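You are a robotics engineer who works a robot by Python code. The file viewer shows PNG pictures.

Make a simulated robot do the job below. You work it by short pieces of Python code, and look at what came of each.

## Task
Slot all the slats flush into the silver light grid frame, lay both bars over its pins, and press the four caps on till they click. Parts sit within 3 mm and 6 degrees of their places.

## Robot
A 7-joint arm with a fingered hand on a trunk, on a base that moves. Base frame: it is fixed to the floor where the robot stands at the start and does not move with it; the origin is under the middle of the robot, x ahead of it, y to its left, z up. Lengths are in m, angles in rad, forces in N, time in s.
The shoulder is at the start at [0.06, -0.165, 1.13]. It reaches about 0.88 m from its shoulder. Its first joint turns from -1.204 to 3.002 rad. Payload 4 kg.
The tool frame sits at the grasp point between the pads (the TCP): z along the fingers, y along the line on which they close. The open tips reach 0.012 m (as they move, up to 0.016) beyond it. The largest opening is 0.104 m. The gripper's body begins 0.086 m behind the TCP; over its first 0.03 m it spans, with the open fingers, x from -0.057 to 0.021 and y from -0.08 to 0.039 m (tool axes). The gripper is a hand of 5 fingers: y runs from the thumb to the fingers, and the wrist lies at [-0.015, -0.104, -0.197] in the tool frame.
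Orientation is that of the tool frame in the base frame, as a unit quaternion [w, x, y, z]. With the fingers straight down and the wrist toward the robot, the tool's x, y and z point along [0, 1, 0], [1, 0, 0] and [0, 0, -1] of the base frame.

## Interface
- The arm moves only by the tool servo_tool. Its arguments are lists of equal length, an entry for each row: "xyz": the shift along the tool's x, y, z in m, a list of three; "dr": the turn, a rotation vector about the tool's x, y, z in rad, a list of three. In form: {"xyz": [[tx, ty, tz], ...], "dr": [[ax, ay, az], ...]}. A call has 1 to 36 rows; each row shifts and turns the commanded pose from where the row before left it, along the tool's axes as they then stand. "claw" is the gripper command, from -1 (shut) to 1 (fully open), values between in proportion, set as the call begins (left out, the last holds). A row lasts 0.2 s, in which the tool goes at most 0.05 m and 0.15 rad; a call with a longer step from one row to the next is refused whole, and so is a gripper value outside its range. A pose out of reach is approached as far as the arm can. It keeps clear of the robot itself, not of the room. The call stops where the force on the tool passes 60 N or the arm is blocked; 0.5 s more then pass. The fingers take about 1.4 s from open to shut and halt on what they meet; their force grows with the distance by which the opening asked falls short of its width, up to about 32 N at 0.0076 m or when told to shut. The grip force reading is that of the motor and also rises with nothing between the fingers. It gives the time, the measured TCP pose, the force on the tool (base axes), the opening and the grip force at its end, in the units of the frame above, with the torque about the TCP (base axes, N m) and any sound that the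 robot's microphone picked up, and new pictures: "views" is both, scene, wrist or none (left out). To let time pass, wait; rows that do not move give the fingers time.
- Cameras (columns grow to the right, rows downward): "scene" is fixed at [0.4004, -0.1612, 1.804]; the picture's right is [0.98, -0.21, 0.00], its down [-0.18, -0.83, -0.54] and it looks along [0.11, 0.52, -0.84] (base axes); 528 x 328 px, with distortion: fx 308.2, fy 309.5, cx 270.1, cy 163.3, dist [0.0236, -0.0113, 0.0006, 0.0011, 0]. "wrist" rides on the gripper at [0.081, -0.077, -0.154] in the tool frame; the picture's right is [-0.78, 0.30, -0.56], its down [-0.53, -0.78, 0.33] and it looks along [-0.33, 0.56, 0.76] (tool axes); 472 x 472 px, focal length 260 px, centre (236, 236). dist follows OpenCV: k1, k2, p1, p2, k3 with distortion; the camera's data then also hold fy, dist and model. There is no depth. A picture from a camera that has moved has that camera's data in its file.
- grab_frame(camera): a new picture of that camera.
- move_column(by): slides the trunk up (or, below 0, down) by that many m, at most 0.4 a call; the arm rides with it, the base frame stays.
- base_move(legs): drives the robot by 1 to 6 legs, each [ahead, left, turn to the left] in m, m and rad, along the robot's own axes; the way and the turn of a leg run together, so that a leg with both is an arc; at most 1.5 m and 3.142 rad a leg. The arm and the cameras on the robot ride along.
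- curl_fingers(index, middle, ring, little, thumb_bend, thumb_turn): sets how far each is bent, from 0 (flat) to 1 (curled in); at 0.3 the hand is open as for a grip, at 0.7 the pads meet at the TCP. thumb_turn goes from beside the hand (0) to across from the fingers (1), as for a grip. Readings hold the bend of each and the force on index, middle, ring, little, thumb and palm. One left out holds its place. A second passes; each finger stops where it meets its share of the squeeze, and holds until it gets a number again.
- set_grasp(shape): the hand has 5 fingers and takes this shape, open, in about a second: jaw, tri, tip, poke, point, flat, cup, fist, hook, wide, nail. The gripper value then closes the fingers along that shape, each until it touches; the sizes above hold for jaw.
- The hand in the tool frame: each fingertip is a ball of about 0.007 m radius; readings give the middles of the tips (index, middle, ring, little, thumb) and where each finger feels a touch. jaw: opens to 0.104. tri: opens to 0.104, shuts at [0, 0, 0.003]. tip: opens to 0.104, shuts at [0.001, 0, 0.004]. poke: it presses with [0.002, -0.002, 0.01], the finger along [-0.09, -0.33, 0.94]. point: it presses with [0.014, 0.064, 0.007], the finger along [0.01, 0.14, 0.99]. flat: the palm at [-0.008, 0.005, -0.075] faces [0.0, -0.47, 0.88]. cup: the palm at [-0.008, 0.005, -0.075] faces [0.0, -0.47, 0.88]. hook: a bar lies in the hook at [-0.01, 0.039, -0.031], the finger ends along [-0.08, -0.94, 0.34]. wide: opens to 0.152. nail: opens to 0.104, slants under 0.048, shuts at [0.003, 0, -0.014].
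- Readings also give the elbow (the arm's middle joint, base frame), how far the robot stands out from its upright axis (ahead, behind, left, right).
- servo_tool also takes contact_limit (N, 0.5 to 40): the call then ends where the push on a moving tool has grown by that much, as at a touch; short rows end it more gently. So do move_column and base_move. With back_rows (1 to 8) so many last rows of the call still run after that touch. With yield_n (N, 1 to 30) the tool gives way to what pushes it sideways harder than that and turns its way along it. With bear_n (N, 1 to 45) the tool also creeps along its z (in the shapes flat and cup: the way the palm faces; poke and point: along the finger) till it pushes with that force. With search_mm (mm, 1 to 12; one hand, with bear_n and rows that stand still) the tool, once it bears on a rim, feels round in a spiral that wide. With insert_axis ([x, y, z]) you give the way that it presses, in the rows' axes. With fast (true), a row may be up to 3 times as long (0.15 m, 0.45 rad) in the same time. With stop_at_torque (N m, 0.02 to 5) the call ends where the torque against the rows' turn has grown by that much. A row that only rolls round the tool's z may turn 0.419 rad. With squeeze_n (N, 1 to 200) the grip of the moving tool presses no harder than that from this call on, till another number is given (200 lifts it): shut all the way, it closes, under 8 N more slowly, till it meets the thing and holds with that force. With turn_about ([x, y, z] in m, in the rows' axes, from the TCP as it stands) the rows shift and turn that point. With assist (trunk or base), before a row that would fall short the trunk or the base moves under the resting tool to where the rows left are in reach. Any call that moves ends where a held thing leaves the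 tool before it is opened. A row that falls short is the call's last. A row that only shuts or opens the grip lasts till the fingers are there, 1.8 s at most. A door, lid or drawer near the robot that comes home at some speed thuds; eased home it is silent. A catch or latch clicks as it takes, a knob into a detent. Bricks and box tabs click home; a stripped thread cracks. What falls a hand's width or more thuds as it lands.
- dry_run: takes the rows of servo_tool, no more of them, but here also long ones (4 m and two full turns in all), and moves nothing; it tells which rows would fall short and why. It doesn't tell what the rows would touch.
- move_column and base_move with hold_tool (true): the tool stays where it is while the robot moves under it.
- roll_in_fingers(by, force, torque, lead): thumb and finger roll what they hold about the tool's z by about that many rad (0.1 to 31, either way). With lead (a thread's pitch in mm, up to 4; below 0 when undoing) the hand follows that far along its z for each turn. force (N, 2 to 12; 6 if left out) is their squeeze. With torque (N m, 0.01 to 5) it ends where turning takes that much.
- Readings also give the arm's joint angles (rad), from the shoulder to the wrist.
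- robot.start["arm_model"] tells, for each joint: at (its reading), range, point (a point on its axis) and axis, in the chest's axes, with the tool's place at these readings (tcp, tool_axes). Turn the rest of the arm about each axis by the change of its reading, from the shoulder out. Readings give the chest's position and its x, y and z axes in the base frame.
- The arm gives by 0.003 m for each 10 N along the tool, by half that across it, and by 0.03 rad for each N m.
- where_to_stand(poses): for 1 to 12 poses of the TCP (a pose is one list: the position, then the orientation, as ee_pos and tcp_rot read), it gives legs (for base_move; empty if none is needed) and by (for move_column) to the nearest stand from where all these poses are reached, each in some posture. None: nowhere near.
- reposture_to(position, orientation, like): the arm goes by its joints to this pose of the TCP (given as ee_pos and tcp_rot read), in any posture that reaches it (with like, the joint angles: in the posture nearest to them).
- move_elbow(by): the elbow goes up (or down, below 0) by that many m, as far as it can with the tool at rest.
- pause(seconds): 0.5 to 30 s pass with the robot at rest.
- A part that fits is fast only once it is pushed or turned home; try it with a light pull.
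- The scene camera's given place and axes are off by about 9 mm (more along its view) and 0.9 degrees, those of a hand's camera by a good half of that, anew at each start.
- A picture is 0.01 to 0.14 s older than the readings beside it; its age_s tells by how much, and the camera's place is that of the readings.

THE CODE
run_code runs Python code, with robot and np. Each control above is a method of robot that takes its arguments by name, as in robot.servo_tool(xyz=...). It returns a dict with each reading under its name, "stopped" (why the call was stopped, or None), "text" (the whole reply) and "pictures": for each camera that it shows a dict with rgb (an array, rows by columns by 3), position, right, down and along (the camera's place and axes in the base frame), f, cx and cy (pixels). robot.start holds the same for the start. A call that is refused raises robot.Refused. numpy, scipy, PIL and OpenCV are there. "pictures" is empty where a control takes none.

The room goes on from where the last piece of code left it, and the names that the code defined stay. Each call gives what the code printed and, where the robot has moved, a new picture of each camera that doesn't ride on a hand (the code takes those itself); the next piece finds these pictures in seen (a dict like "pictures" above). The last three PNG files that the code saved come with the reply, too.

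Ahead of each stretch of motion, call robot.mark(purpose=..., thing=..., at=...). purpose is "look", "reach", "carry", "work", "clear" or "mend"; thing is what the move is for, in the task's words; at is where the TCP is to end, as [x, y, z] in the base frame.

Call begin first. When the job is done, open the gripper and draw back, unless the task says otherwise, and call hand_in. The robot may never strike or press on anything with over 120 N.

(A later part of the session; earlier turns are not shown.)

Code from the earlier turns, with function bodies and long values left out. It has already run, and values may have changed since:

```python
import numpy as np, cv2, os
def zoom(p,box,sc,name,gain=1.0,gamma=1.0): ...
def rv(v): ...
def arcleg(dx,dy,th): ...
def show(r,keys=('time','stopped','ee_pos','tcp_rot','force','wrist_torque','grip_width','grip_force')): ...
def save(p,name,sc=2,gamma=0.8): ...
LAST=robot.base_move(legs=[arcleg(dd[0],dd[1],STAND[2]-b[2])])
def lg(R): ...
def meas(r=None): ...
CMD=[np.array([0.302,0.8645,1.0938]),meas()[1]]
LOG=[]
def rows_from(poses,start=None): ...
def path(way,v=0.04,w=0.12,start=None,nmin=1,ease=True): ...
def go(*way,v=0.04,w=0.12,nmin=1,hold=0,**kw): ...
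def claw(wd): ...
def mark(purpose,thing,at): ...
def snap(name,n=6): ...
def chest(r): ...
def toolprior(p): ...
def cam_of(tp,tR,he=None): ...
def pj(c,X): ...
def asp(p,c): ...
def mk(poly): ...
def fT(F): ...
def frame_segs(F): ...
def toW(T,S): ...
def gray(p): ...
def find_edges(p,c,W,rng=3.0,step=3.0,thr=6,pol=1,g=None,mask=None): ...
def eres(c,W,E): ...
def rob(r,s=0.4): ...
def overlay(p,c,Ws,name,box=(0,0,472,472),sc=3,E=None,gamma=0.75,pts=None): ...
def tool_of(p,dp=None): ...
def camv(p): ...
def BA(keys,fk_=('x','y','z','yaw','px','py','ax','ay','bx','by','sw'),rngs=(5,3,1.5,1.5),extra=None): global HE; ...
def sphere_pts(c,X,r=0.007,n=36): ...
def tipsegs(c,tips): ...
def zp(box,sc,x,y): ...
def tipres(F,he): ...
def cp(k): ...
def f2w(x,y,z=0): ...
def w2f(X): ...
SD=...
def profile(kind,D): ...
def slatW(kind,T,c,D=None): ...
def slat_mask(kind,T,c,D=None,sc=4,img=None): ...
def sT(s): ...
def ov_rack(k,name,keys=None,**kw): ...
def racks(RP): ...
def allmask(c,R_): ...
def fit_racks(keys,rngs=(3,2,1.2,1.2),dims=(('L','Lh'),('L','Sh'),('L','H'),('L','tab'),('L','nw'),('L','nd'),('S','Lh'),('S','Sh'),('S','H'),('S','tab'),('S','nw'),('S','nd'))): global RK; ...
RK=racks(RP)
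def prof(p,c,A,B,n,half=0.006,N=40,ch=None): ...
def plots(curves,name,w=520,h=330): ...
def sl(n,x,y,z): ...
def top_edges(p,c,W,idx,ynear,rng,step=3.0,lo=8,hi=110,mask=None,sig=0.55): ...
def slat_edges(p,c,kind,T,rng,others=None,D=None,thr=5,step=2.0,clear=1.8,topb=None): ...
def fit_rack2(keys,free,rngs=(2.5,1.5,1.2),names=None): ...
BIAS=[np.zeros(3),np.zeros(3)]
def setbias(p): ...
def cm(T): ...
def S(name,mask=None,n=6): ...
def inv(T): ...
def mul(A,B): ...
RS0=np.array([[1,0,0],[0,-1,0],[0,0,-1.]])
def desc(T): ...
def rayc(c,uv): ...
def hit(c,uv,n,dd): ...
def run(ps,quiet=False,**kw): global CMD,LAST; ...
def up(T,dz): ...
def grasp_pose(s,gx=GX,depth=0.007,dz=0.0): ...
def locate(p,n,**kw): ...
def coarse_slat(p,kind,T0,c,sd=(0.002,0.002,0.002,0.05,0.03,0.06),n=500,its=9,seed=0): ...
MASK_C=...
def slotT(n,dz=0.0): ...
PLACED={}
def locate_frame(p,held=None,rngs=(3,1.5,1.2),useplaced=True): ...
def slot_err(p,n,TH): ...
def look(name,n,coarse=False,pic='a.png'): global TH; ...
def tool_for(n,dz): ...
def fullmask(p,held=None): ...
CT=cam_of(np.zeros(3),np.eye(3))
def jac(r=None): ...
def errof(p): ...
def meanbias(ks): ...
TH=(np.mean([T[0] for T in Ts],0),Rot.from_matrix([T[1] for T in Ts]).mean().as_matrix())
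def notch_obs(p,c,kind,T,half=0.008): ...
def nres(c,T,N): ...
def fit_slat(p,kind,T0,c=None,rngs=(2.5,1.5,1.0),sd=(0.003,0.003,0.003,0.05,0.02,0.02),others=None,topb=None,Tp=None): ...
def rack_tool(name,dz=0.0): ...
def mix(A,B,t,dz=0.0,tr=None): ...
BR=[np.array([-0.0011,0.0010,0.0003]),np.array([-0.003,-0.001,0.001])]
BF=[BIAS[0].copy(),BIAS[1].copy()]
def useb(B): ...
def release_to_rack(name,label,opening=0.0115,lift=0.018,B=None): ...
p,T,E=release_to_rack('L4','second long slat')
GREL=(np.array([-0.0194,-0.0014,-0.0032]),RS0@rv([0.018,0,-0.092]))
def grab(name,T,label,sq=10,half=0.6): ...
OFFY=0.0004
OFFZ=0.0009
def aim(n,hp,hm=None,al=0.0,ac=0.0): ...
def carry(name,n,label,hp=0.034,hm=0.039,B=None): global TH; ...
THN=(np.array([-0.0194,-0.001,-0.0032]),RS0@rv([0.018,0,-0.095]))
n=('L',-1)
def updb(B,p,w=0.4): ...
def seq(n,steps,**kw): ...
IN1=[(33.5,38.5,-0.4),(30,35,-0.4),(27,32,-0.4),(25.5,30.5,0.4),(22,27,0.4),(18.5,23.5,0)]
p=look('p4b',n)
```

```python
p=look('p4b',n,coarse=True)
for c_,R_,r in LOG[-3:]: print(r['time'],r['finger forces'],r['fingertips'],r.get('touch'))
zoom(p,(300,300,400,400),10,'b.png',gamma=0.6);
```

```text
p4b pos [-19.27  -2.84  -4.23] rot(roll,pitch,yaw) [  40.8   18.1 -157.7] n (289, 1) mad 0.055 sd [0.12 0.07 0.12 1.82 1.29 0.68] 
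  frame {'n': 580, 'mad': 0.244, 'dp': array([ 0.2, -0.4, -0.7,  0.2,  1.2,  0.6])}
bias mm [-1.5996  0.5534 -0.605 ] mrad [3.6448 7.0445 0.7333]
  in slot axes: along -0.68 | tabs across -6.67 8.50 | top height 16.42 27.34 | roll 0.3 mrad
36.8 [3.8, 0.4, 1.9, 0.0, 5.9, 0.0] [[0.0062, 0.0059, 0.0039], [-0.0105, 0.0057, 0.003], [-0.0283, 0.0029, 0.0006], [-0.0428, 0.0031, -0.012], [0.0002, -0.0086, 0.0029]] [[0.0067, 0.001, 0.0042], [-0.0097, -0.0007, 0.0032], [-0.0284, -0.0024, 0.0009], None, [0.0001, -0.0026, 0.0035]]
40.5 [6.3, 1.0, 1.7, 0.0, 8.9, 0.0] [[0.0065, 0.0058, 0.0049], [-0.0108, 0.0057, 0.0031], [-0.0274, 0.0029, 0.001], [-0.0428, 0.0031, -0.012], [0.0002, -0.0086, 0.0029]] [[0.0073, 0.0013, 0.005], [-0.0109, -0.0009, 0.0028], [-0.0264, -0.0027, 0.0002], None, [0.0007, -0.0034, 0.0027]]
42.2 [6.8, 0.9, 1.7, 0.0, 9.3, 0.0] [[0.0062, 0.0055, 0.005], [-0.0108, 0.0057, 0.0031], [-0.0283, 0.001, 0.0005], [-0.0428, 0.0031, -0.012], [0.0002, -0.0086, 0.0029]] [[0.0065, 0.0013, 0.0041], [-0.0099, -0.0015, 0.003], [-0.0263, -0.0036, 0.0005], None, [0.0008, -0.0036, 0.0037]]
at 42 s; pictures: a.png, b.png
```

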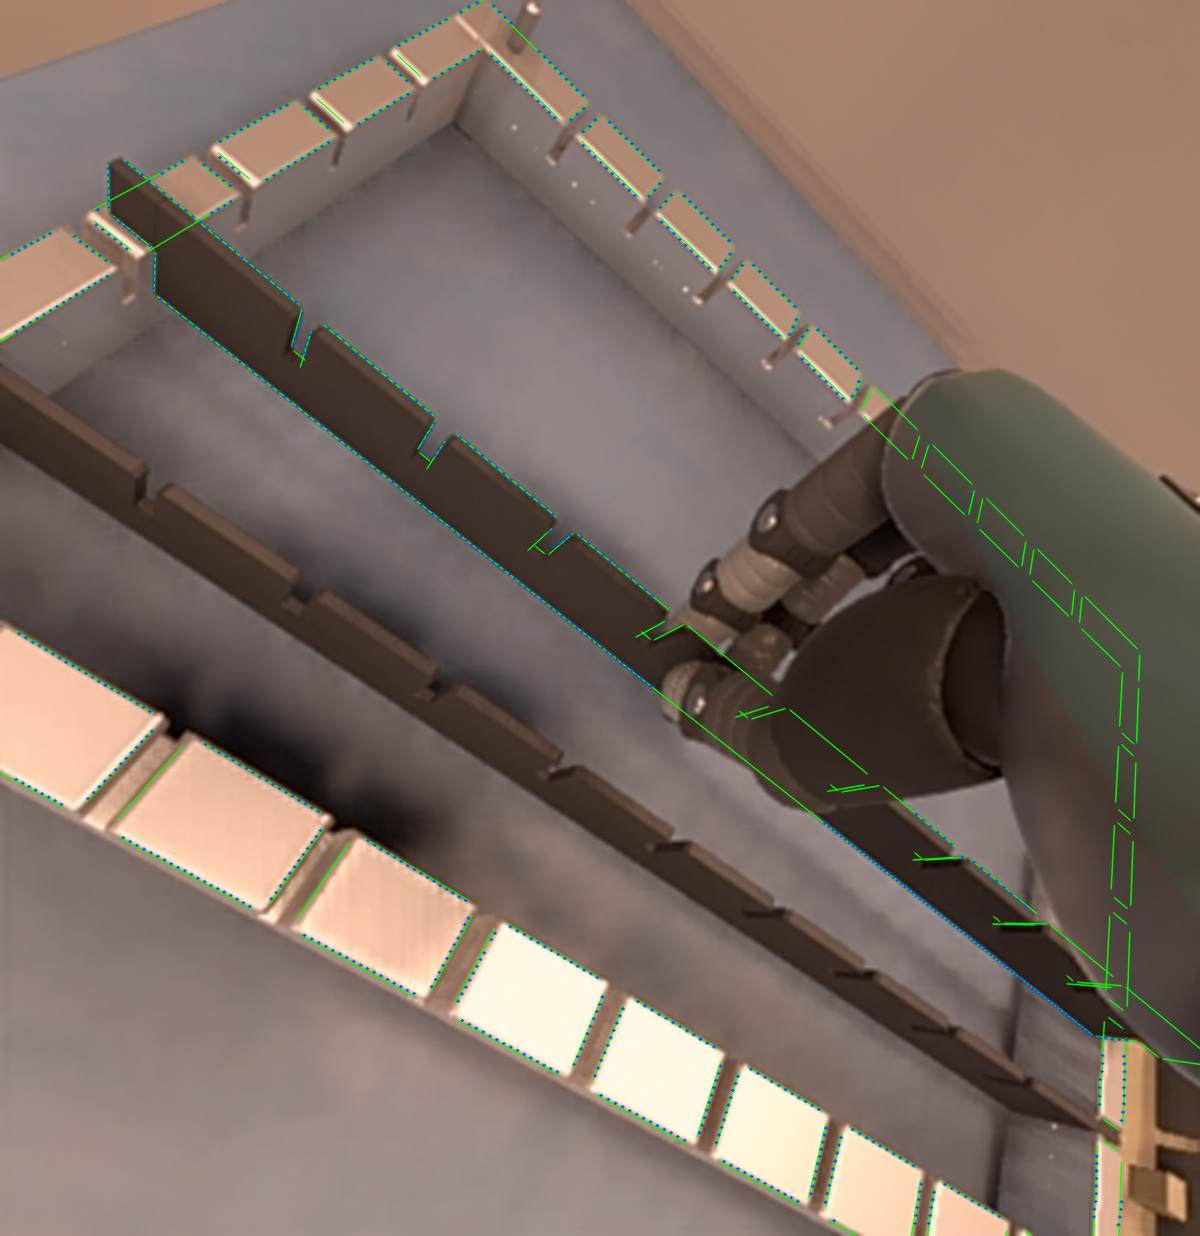

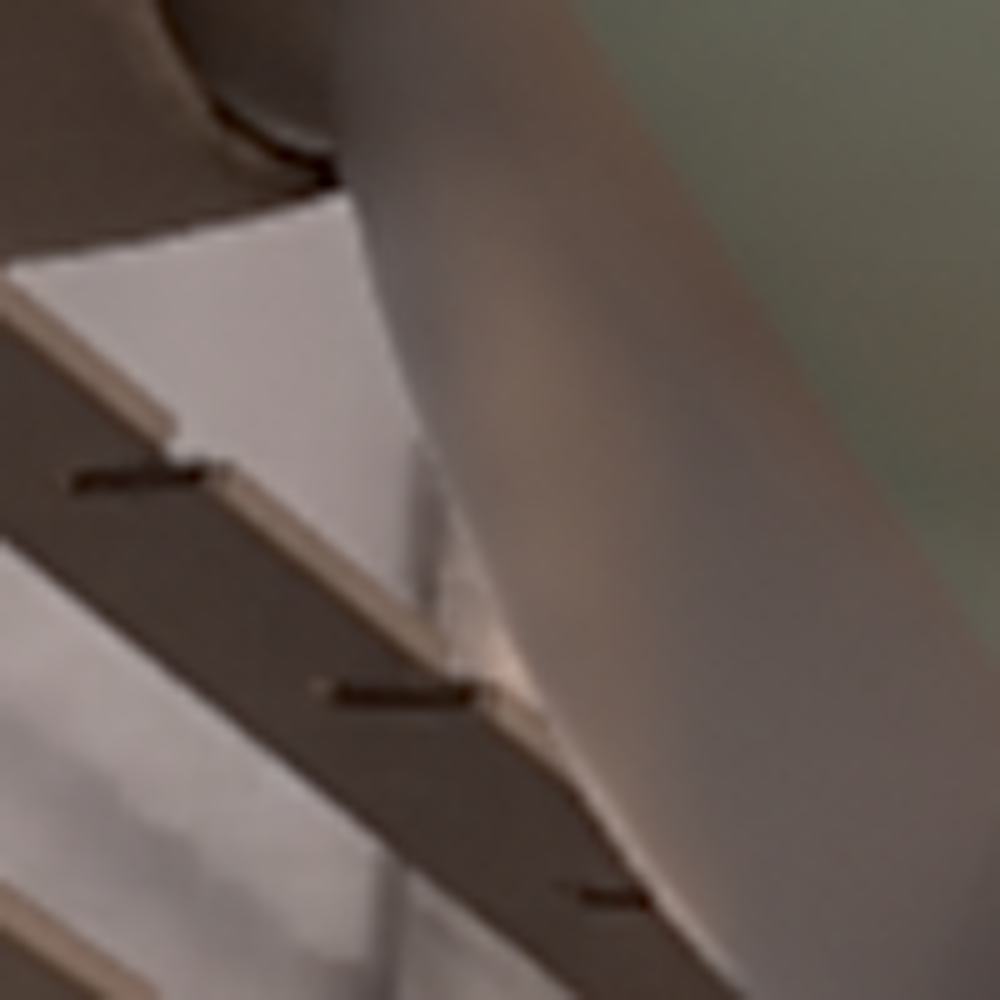

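```python
mark('mend','second long slat (steady the grip)',CMD[0]+BIAS[0])
LAST=robot.curl_fingers(ring=0.64,little=0.64); show(LAST,('time','stopped','force','grip_width','grip_force','bend','finger forces','fingertips','touch'))
p=S('tmp',MASK_C); TH=coarse_slat(p,'L',TH,CT,sd=(0.001,0.001,0.001,0.03,0.02,0.04))
p=look('p4c',n)
```

```text
time 43.0 | stopped None | force [-0.2, -0.4, 0.2] | grip_width 0.0002 | grip_force 8.0 | bend [0.69, 0.7, 0.67, 0.7, 0.7, 1.0] | finger forces [4.8, 2.9, 0.0, 0.1, 7.7, 0.0] | fingertips [[0.0057, 0.0058, 0.0047], [-0.0108, 0.0059, 0.0036], [-0.027, 0.01, 0.0017], [-0.0434, 0.0095, -0.0126], [-0.0003, -0.0064, 0.0021]] | touch [[0.0057, 0.0017, 0.0037], [-0.0111, 0.0009, 0.0025], None, None, [-0.0003, -0.002, 0.0028]]
p4c pos [-20.2    1.57  -3.18] rot(roll,pitch,yaw) [134.1 -42.9 -29.1] n (267, 1) mad 0.045 sd [0.08 0.08 0.13 1.9  1.21 0.7 ] 
  frame {'n': 574, 'mad': 0.238, 'dp': array([ 0.1, -0.4, -0.7, -0.3,  0.9,  0.8])}
bias mm [-1.6036  0.1875 -0.7798] mrad [2.7192 7.012  0.8343]
  in slot axes: along -0.01 | tabs across 12.67 -16.70 | top height 25.27 16.56 | roll 98.1 mrad
at 43 s; pictures: scene, a.png
```

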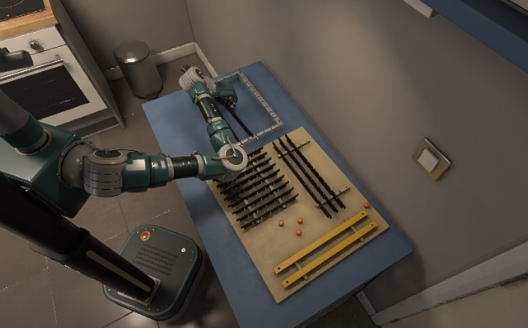

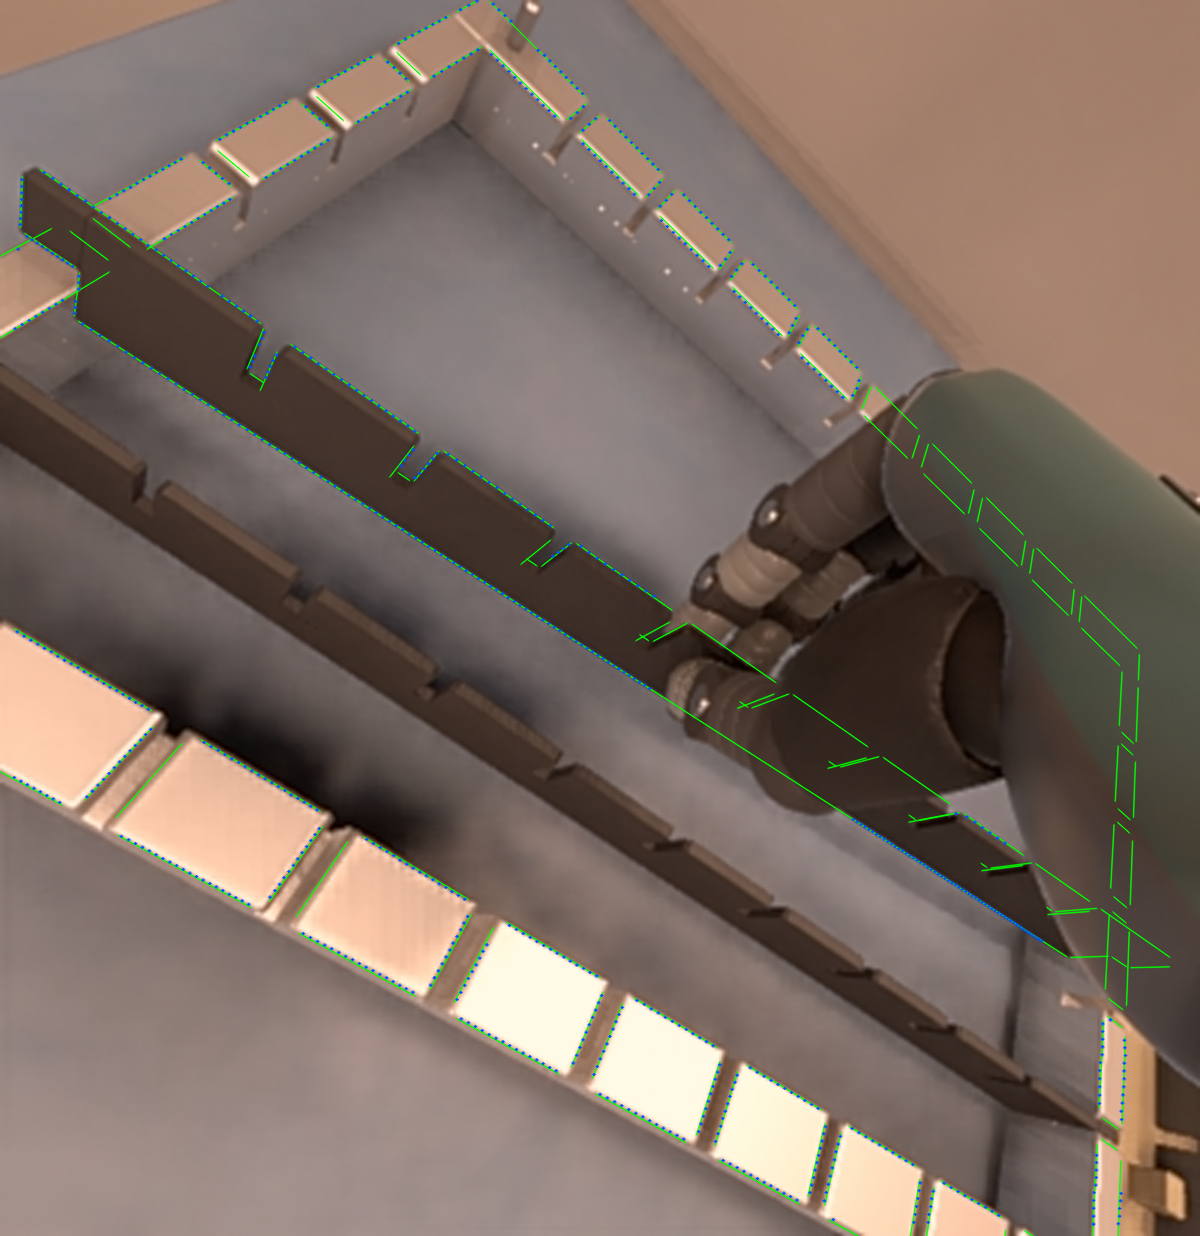

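```python
updb(BF,p,0.3)
Tc=cm(aim(n,0.0205,0.0215))
mark('carry','second long slat',aim(n,0)[0])
c0=(CMD[0].copy(),CMD[1].copy())
r=go(Tc,w=0.04,nmin=4)
print(r['fingertips'])
p=look('p4d',n,coarse=True)
```

```text
t 44.2 stop - | ee [0.3948 0.7483 0.8677] err [-1.9 -0.  -0.7] [-4.  7.  3.] F [-1.2, 0.0, -0.8] T [0.02, 0.02, -0.02] w 0.0002 gf 8.1 ff [4.8, 3.1, 0.1, 0.1, 7.8, 0.0] 
[[0.0057, 0.0058, 0.0047], [-0.0095, 0.0066, 0.0042], [-0.0284, 0.0116, 0.0035], [-0.0435, 0.0096, -0.0124], [-0.0003, -0.0064, 0.0021]]
p4d pos [-20.29   1.57  -3.18] rot(roll,pitch,yaw) [133.2 -46.5 -20.2] n (273, 1) mad 0.075 sd [0.08 0.08 0.13 1.91 1.18 0.69] 
  frame {'n': 595, 'mad': 0.32, 'dp': array([-0.1, -0.2, -0.8,  1.7,  2.3,  1.3])}
bias mm [-2.2128  0.1495 -1.5708] mrad [-2.1296  9.7911  2.8687]
  in slot axes: along -0.05 | tabs across 2.87 -1.37 | top height 20.70 20.33 | roll 4.9 mrad
at 44 s; pictures: scene, a.png
```

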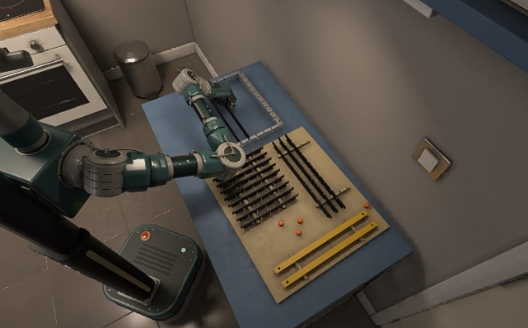

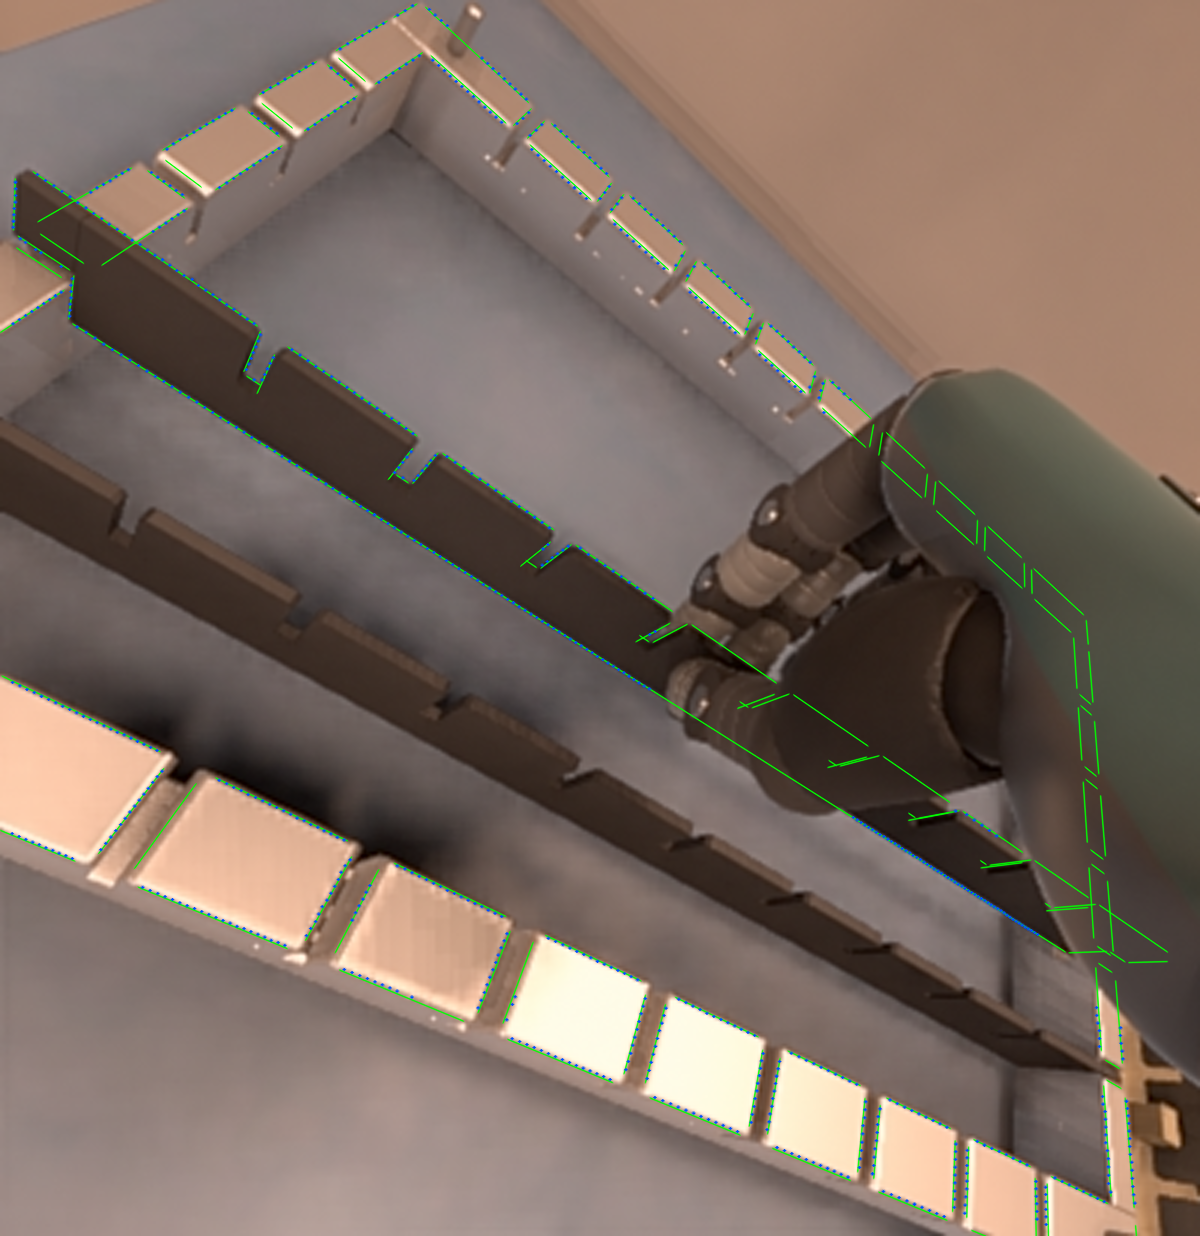

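```python
updb(BF,p,0.35)
r=seq(n,[(19,19.5,0),(17,17.5,0),(15,15.5,0),(13,13.5,0),(10,10.5,0)],contact_limit=5)
p=look('p4e',n,coarse=True)
```

```text
t 45.5 stop - | ee [0.3966 0.7479 0.8573] err [-0.4 -0.6 -0.8] [-3.  2.  3.] F [0.7, 0.1, 0.1] T [0.01, -0.02, -0.03] w 0.0002 gf 7.9 ff [5.0, 3.2, 0.1, 0.1, 7.9, 0.0] 
p4e pos [-20.52   1.5   -2.69] rot(roll,pitch,yaw) [133.6 -78.3 -22.9] n (279, 2) mad 0.062 sd [0.08 0.07 0.1  1.84 1.14 0.69] 
  frame {'n': 549, 'mad': 0.215, 'dp': array([-0.8,  0.1, -0.3,  1.9, -0.4,  0.7])}
bias mm [-2.0056 -0.1536 -0.7342] mrad [-0.7491  1.3577  3.1224]
  in slot axes: along 0.28 | tabs across 0.76 0.15 | top height 15.79 5.51 | roll -4.1 mrad
at 46 s; pictures: scene, a.png
```

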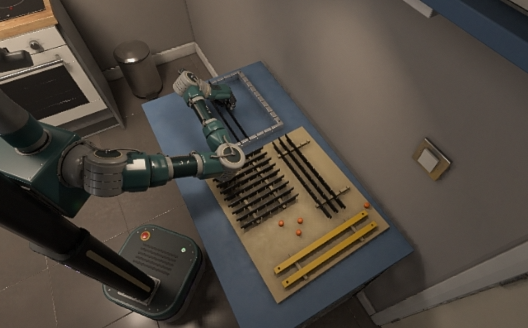

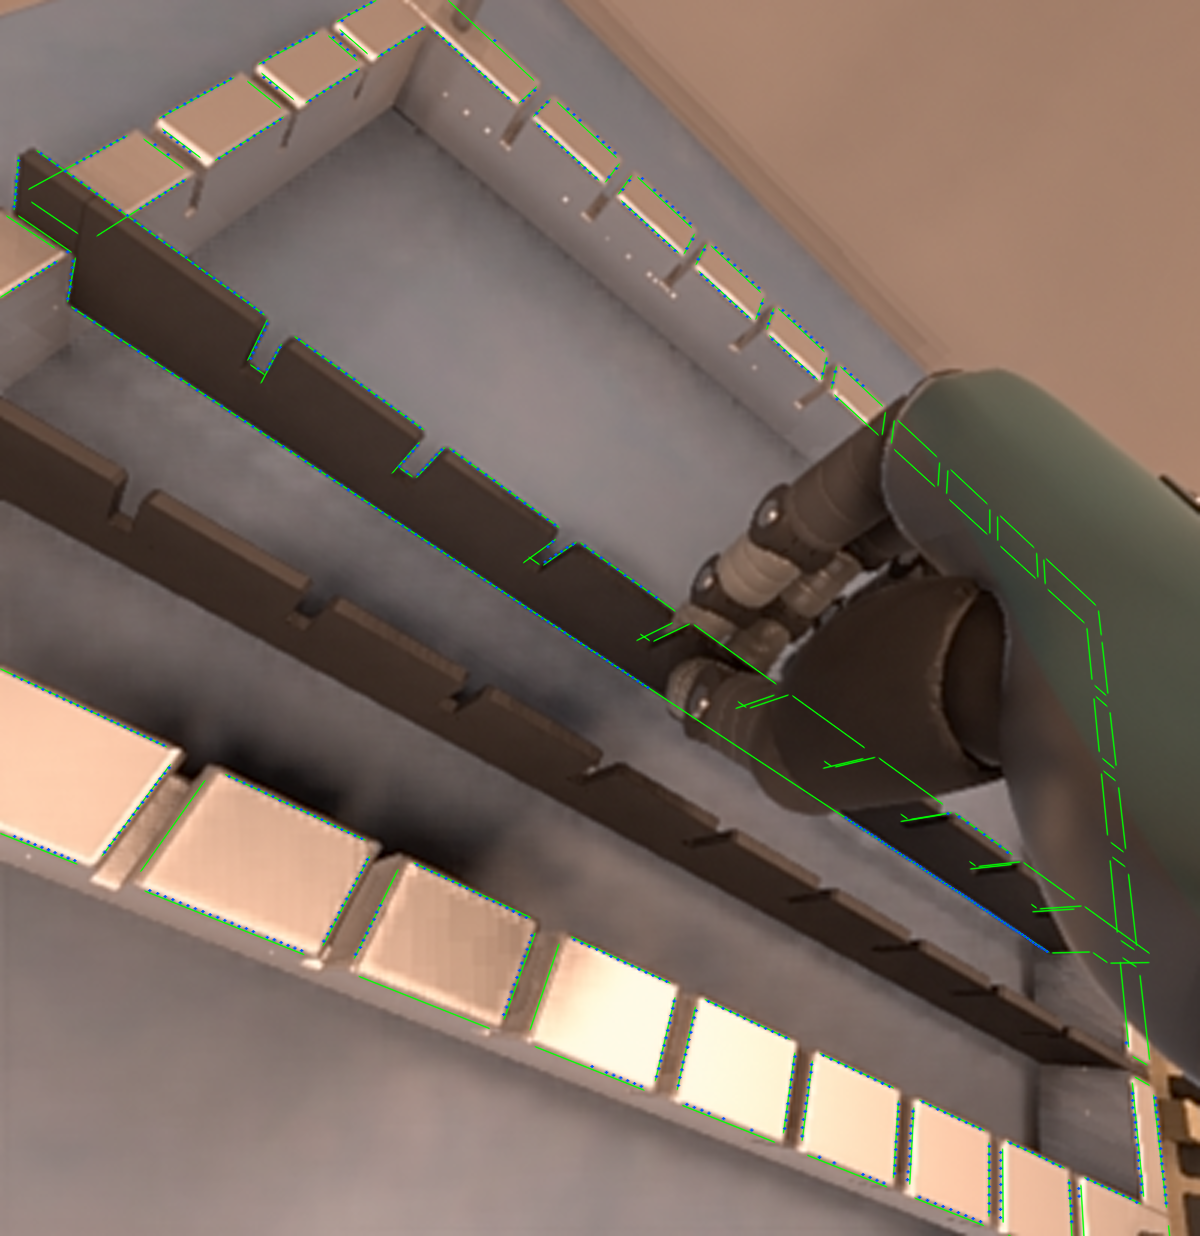

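```python
setbias(p)
r=seq(n,[(15,10,-0.3),(14.5,11.5,-0.35),(12,10,-0.3),(9,8,-0.2),(6,6,-0.1)],contact_limit=5)
p=look('p4f',n,coarse=True)
```

```text
bias mm [-2.0056 -0.1536 -0.7342] mrad [-0.7491  1.3577  3.1224]
t 46.8 stop - | ee [0.3957 0.7486 0.8549] err [-1.3 -0.3  1.2] [-0.  2. -1.] F [-1.3, 2.3, 2.6] T [0.01, 0.02, 0.0] w 0.0002 gf 8.6 ff [4.9, 3.4, 0.0, 0.1, 8.2, 0.0] 
p4f pos [-19.99   1.75  -3.65] rot(roll,pitch,yaw) [137.7 -36.7 -17.5] n (256, 1) mad 0.055 sd [0.08 0.09 0.13 2.04 1.32 0.8 ] 
  frame {'n': 553, 'mad': 0.208, 'dp': array([-0.3,  0.2, -0.7,  0.9, -1. ,  0.2])}
bias mm [-2.0881 -0.1788  0.0624] mrad [-0.1178  0.3196 -1.9624]
  in slot axes: along -0.74 | tabs across 0.08 0.97 | top height 1.39 15.90 | roll 2.7 mrad
at 47 s; pictures: scene, a.png
```

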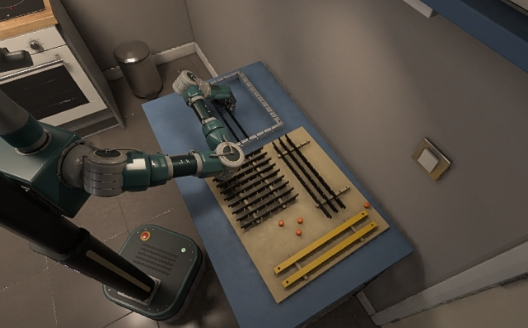

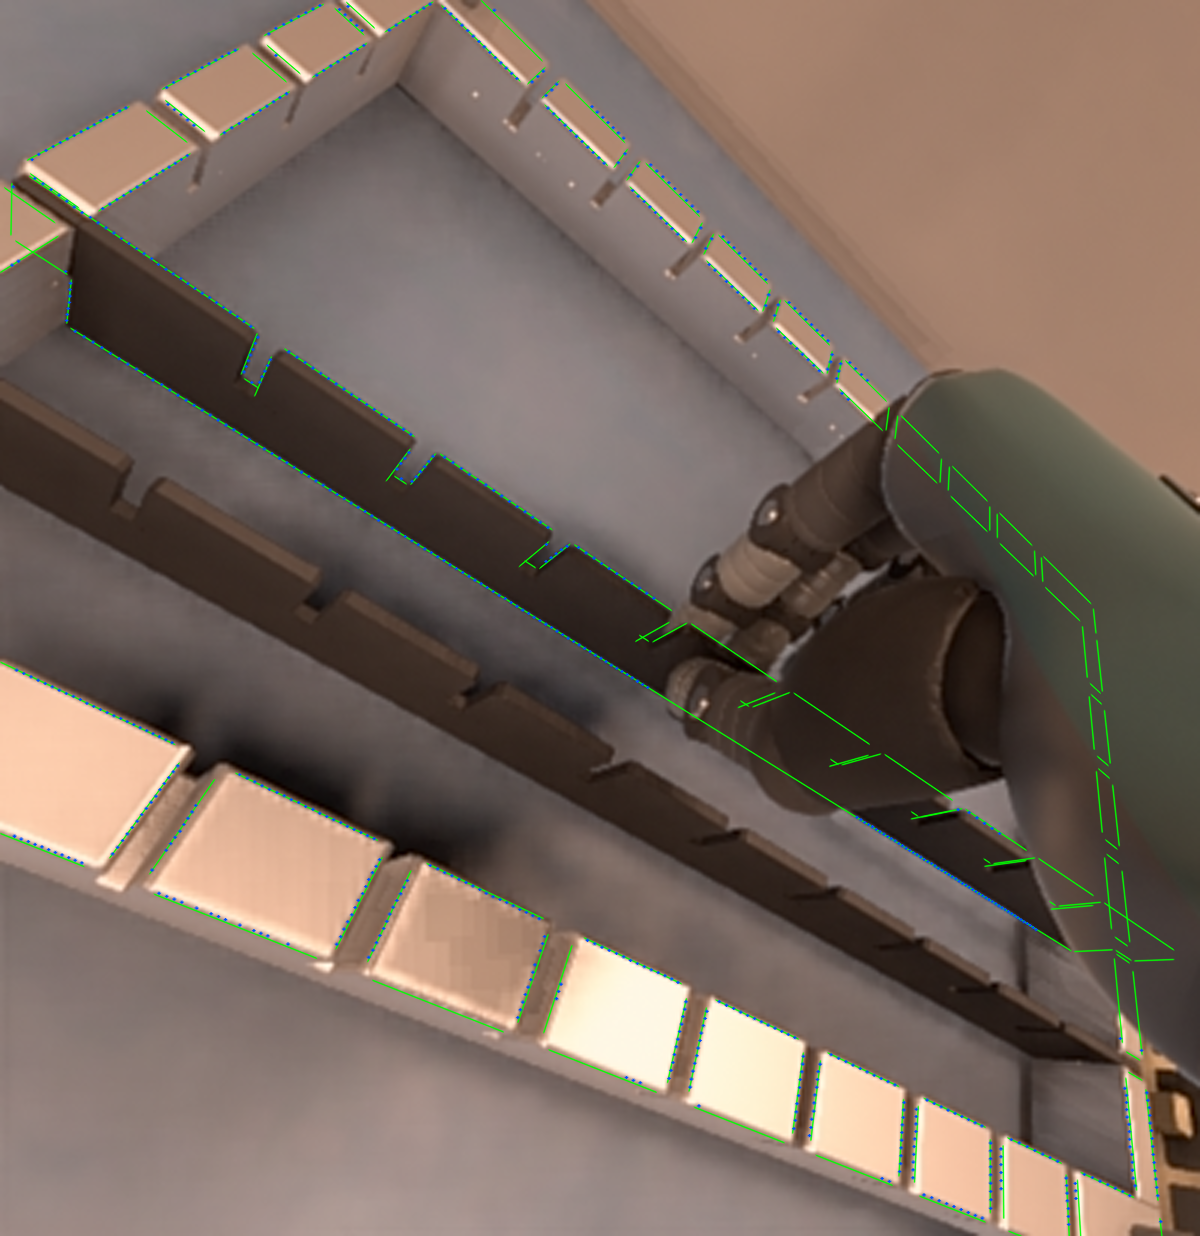

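```python
setbias(p)
r=seq(n,[(1,15,0.1),(1,13.5,0.35),(0.5,10,0.25),(0,6,0.15),(-0.5,2,0.05),(-1,-1,0)],contact_limit=6)
p=look('p4g',n,coarse=True)
```

```text
bias mm [-2.0881 -0.1788  0.0624] mrad [-0.1178  0.3196 -1.9624]
t 48.3 stop - | ee [0.3952 0.7485 0.8472] err [-1.9 -0.1  1.4] [0. 4. 1.] F [-0.2, -0.1, 3.4] T [0.04, -0.01, 0.03] w 0.0002 gf 8.8 ff [5.1, 3.5, 0.1, 0.1, 8.6, 0.0] 
p4g pos [-20.11   1.74  -3.88] rot(roll,pitch,yaw) [137.4 -35.2 -19.2] n (255, 1) mad 0.04 sd [0.08 0.09 0.13 1.97 1.24 0.75] 
  frame {'n': 556, 'mad': 0.237, 'dp': array([ 0.4, -0.2, -0.1, -0.5,  1.1,  1. ])}
bias mm [-1.6948 -0.3971  0.779 ] mrad [0.3138 4.7679 0.5585]
  in slot axes: along -0.43 | tabs across 0.24 0.00 | top height 0.91 0.70 | roll 3.6 mrad
at 48 s; pictures: scene, a.png
```

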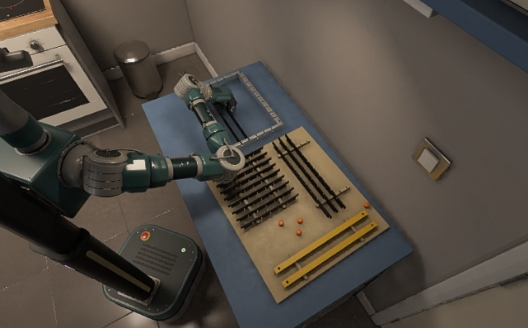

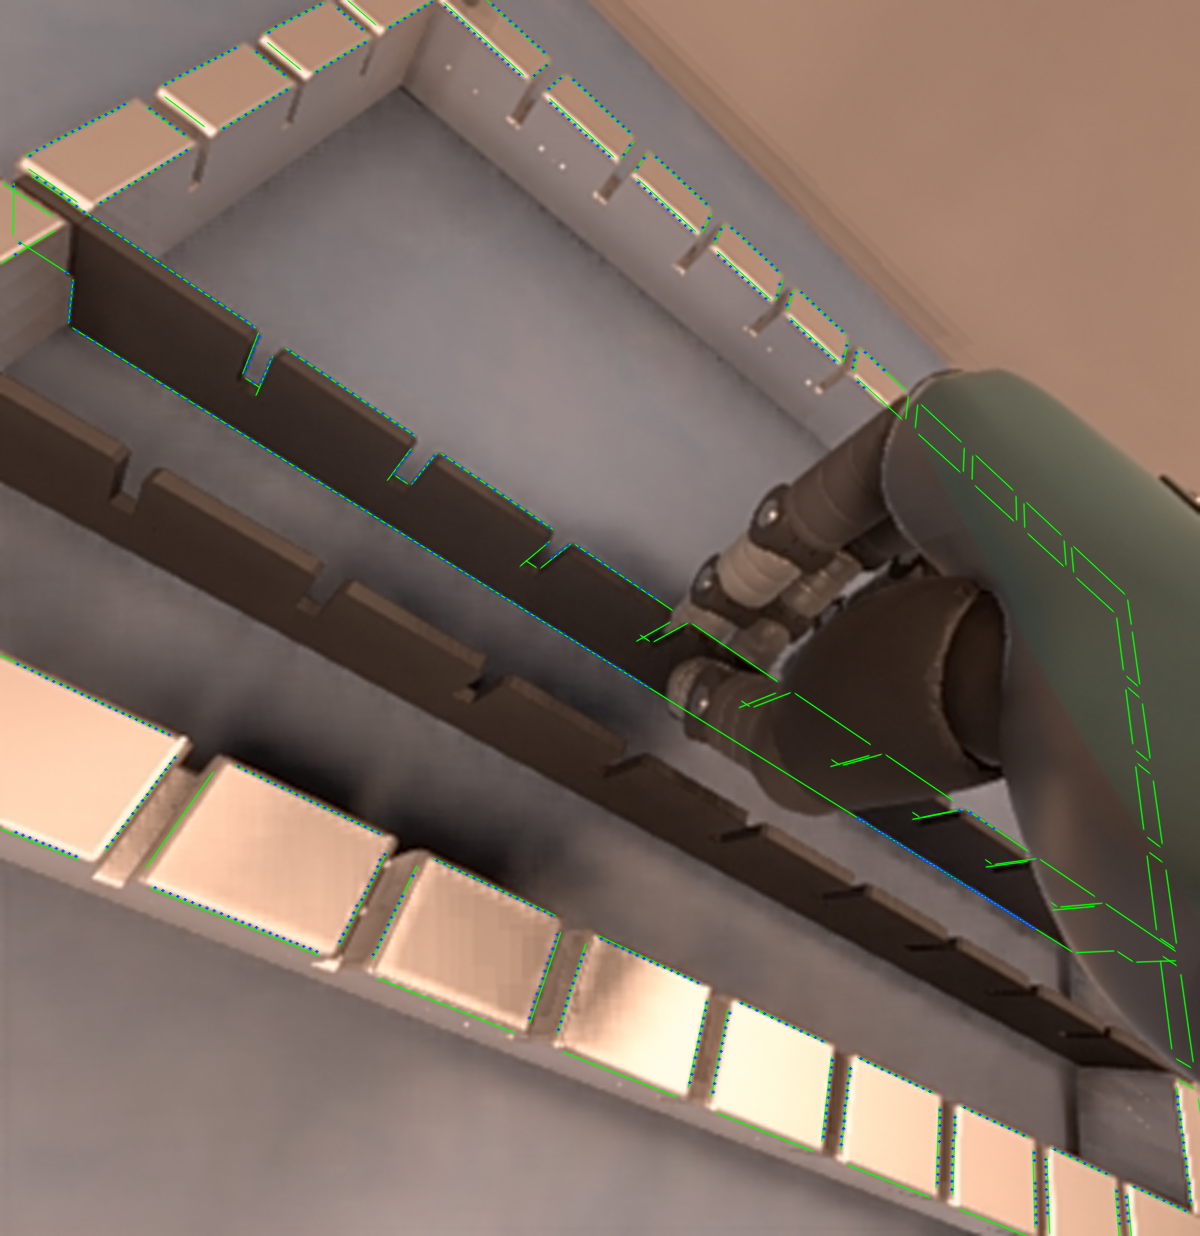

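```python
PLACED[n]=slotT(n); updb(BF,p,0.2)
GREL=(np.array([-0.0194,-0.0008,-0.0032]),RS0@rv([0.04,0,-0.03]))
BR=[np.array([-0.001,0.0,0.0]),np.array([-0.001,0.001,-0.001])]
p,T,E=release_to_rack('L3','third long slat')
print('want',desc(mul(inv(rack_tool('L3',0.017)),sT(np.r_[RK['L3'][:4],0,0]))))
overlay(p,CT,[slatW('L',T,CT)],'a.png',E=E,box=(0,100,380,400),sc=3); print(LAST['fingertips'],LAST['bend'],LAST['joint angles'])
```

```text
t 53.2 stop - | ee [0.6606 0.4032 0.8738] err [-1.5 -1.2  1.3] [0. 1. 1.] F [-0.3, 0.3, 0.1] T [0.0, 0.01, -0.01] w 0.0125 gf 0.1 ff [0.0, 0.0, 0.1, 0.0, 0.0, 0.0] 
L3 pos [-17.63  -0.33  13.68] rot(roll,pitch,yaw) [ 35.6   1.9 -33.2] {'n': (249, 1), 'mad': 0.048, 'd': array([ 1.07,  0.13,  0.55,  5.4 ,  0.87, -1.84]), 'sd': array([0.07, 0.07, 0.16, 1.76, 1.24, 0.52])}
want pos [-19.39  -1.48  13.79] rot(roll,pitch,yaw) [ 40.   0. -30.]
[[0.0063, 0.0135, 0.0031], [-0.0119, 0.0123, 0.0035], [-0.0272, 0.0139, 0.0004], [-0.043, 0.0154, -0.0124], [0.0008, -0.0131, 0.0028]] [0.65, 0.66, 0.65, 0.65, 0.64, 1.0] [0.469, 1.81, -0.888, 1.607, 1.239, -0.606, 0.845]
at 53 s; pictures: scene, a.png
```

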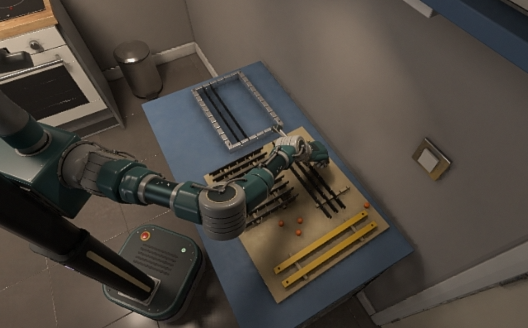

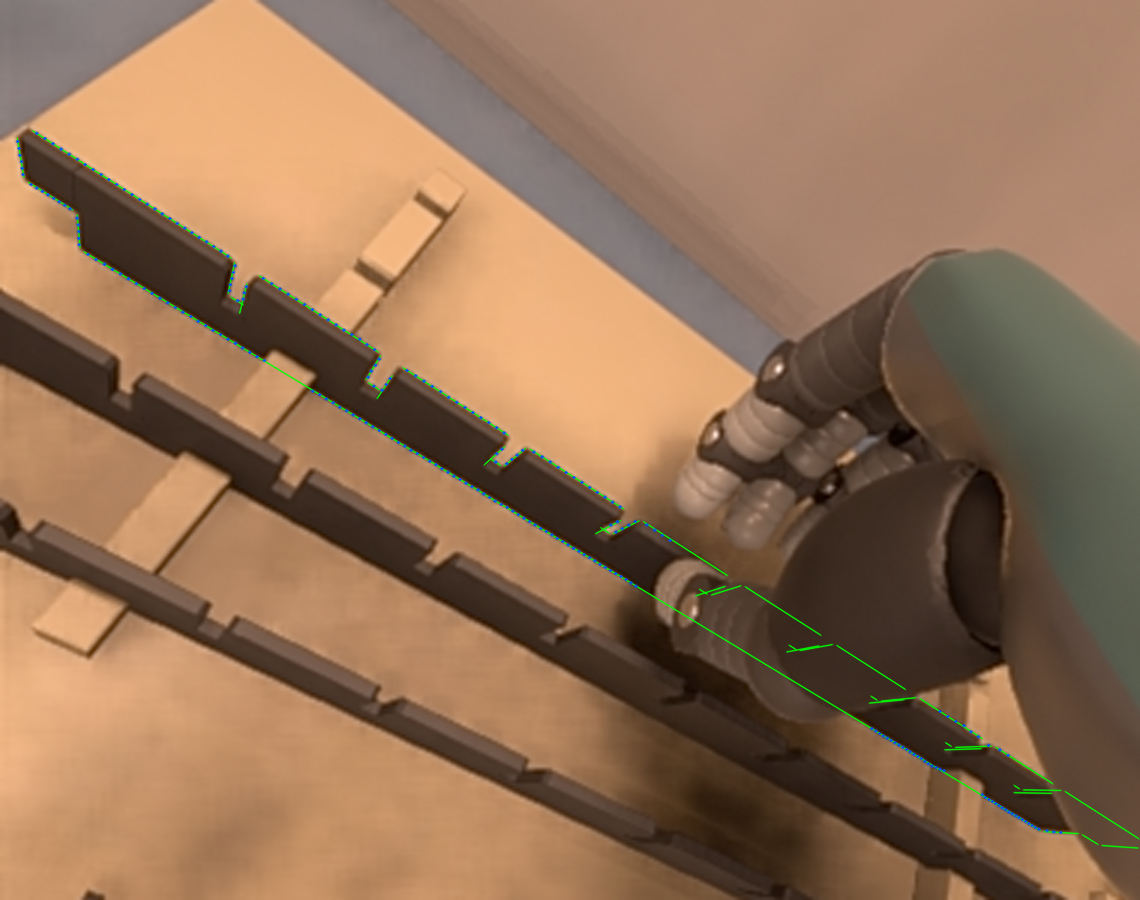

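```python
FK_=('time','stopped','force','wrist_torque','grip_force','bend','finger forces','fingertips','touch')
def grab3(name,T,label,half=0.6,curl=dict(index=0.72,middle=0.715,thumb_bend=0.725),sq=14):
    global LAST
    Tt=(T[0],T[1]@rv([-lg(GREL[1].T@T[1])[0],0,0]))
    D=mul(Tt,inv(GREL)); D=(D[0],rv(half*lg(D[1]))); G=mul(tuple(CMD),D)
    mark('reach',label,G[0]+BIAS[0])
    r=run([up(G,0.011),up(G,0.005),G],contact_limit=6,squeeze_n=sq)
    if r['stopped']: return False
    LAST=robot.curl_fingers(**curl); show(LAST,FK_); return True
ok=grab3('L3',T,'third long slat')
p=S('g3c',MASK_C); T,E=locate(p,'L3')
```

```text
t 54.5 stop - | ee [0.6611 0.4046 0.8562] err [-1.5 -1.9  0.6] [1. 1. 3.] F [0.3, 0.4, 0.2] T [0.01, 0.02, -0.02] w 0.0125 gf 0.1 ff [0.0, 0.0, 0.0, 0.1, 0.1, 0.1] 
time 55.9 | stopped None | force [-1.6, -0.2, 0.3] | wrist_torque [-0.03, 0.01, 0.01] | grip_force 11.2 | bend [0.71, 0.71, 0.65, 0.65, 0.7, 1.0] | finger forces [6.0, 4.8, 0.0, 0.0, 12.3, 0.0] | fingertips [[0.0061, 0.0075, 0.0022], [-0.0107, 0.006, 0.0017], [-0.0272, 0.0139, 0.0004], [-0.043, 0.0154, -0.0124], [0.0004, -0.0059, 0.0016]] | touch [[0.0056, 0.0017, 0.0019], [-0.0112, 0.0013, 0.002], None, None, [0.0002, -0.0007, 0.0029]]
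L3 pos [-20.62  -0.15  -2.29] rot(roll,pitch,yaw) [  4.2   6.  -36.1] {'n': (214, 1), 'mad': 0.056, 'd': array([ -0.86,  -0.26,  -0.65, -22.87,   4.16,  -4.15]), 'sd': array([0.09, 0.09, 0.18, 1.86, 1.56, 0.71])}
at 56 s; pictures: scene
```

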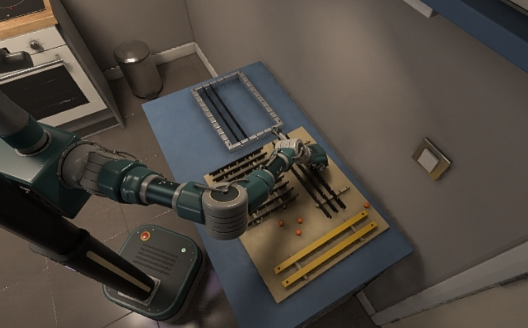

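```python
AL0={'L':-0.00015,'S':0.0}; OFFY=0.0003
def aim2(n,hp,hm,a=0.0,ac=0.0,acm=None):
    """hp, hm: heights of the top at the +x and -x tabs; a: lengthwise offset of the +x shoulder's top corner (all mm)"""
    D=SD[n[0]]; L=D['Sh']+0.005; acm=ac if acm is None else acm
    Rl=rv([0,0,(ac-acm)*1e-3/(2*L)])@rv([0,np.arcsin((hm-hp)*1e-3/(2*L)),0])
    x=D['Sh']+AL0[n[0]]+a*1e-3-(Rl@[D['Sh'],0,-0.015])[0]
    return mul(mul(slotT(n),(np.array([x,OFFY+(ac+acm)/2*1e-3,(hp+hm)/2*1e-3+OFFZ]),Rl)),inv(TH))
def seq2(n,steps,**kw): return run([cm(aim2(n,*s)) for s in steps],**kw)
def carry(name,n,label,hover=(35,52,-1),B=None,TH0=None):
    global TH
    del RK[name]; TH=TH0 or THN; c0=(CMD[0].copy(),CMD[1].copy()); useb(B or BF); Tc=cm(aim2(n,*hover))
    mark('carry',label,aim2(n,0,0)[0])
    a=up(c0,0.014); b=up(c0,0.040); hz=c0[0][2]+0.054
    m1=mix(b,Tc,0.2); m1[0][2]=hz; m2=mix(b,Tc,0.88,tr=1); m2[0][2]=hz+0.003
    run([up(c0,0.006),a]+path([b,m1,m2,Tc],v=0.045,start=a))
def slot_err(p,n,TH):
    T=mul(inv(slotT(n)),mul(tool_of(p),TH)); D=SD[n[0]]; Lh=D['Sh']+0.005; f=lambda x,z:(T[0]+T[1]@np.array([x,0,z]))*1e3
    e=[f(s*Lh,-0.015) for s in(1,-1)]; sh=D['Sh']*1e3; a0=AL0[n[0]]*1e3
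    print('  SLOT: +shoulder top %.2f bottom %.2f, -shoulder bottom %.2f | tabs across %.2f %.2f | heights %.2f %.2f | roll %.1f'%(f(D['Sh'],-0.015)[0]-sh-a0,f(D['Sh'],-0.03)[0]-sh-a0,f(-D['Sh'],-0.03)[0]+sh-a0,e[0][1]-OFFY*1e3,e[1][1]-OFFY*1e3,e[0][2]+15-OFFZ*1e3,e[1][2]+15-OFFZ*1e3,lg(T[1])[0]*1e3))
    p['err']=(e[0][1]-OFFY*1e3,e[1][1]-OFFY*1e3,e[0][2]+15-OFFZ*1e3,e[1][2]+15-OFFZ*1e3); return T
n=('L',0)
carry('L3',n,'third long slat',TH0=(T[0],RS0@rv([0.01,0,-0.06])))
p=S('tmp',MASK_C); TH=coarse_slat(p,'L',TH,CT,sd=(0.001,0.001,0.001,0.04,0.02,0.04))
p=look('p3a',n); print(LAST['fingertips'])
```

```text
t 59.8 stop - | ee [0.4257 0.7615 0.8908] err [-3.7  1.1 -1.3] [ 2.  2. -1.] F [-0.2, -1.1, -1.4] T [0.04, 0.01, 0.0] w 0.0002 gf 11.3 ff [7.0, 4.6, 0.1, 0.0, 11.6, 0.1] 
p3a pos [-20.41   0.91  -4.12] rot(roll,pitch,yaw) [ 65.1 -10.1 -74.1] n (263, 1) mad 0.046 sd [0.11 0.08 0.14 1.91 1.46 0.77] 
  frame {'n': 462, 'mad': 0.206, 'dp': array([ 0. , -0.1, -0.3, -0.1,  1.2, -0.4])}
bias mm [-2.934   1.0716 -0.6842] mrad [ 2.4208  4.0687 -2.0715]
  SLOT: +shoulder top 0.80 bottom 0.24, -shoulder bottom 0.54 | tabs across -2.58 3.48 | heights 38.40 51.63 | roll 52.2
[[0.0055, 0.0065, 0.0026], [-0.0107, 0.006, 0.0017], [-0.0272, 0.0139, 0.0004], [-0.043, 0.0154, -0.0124], [0.0004, -0.0059, 0.0016]]
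at 60 s; pictures: scene, a.png
```

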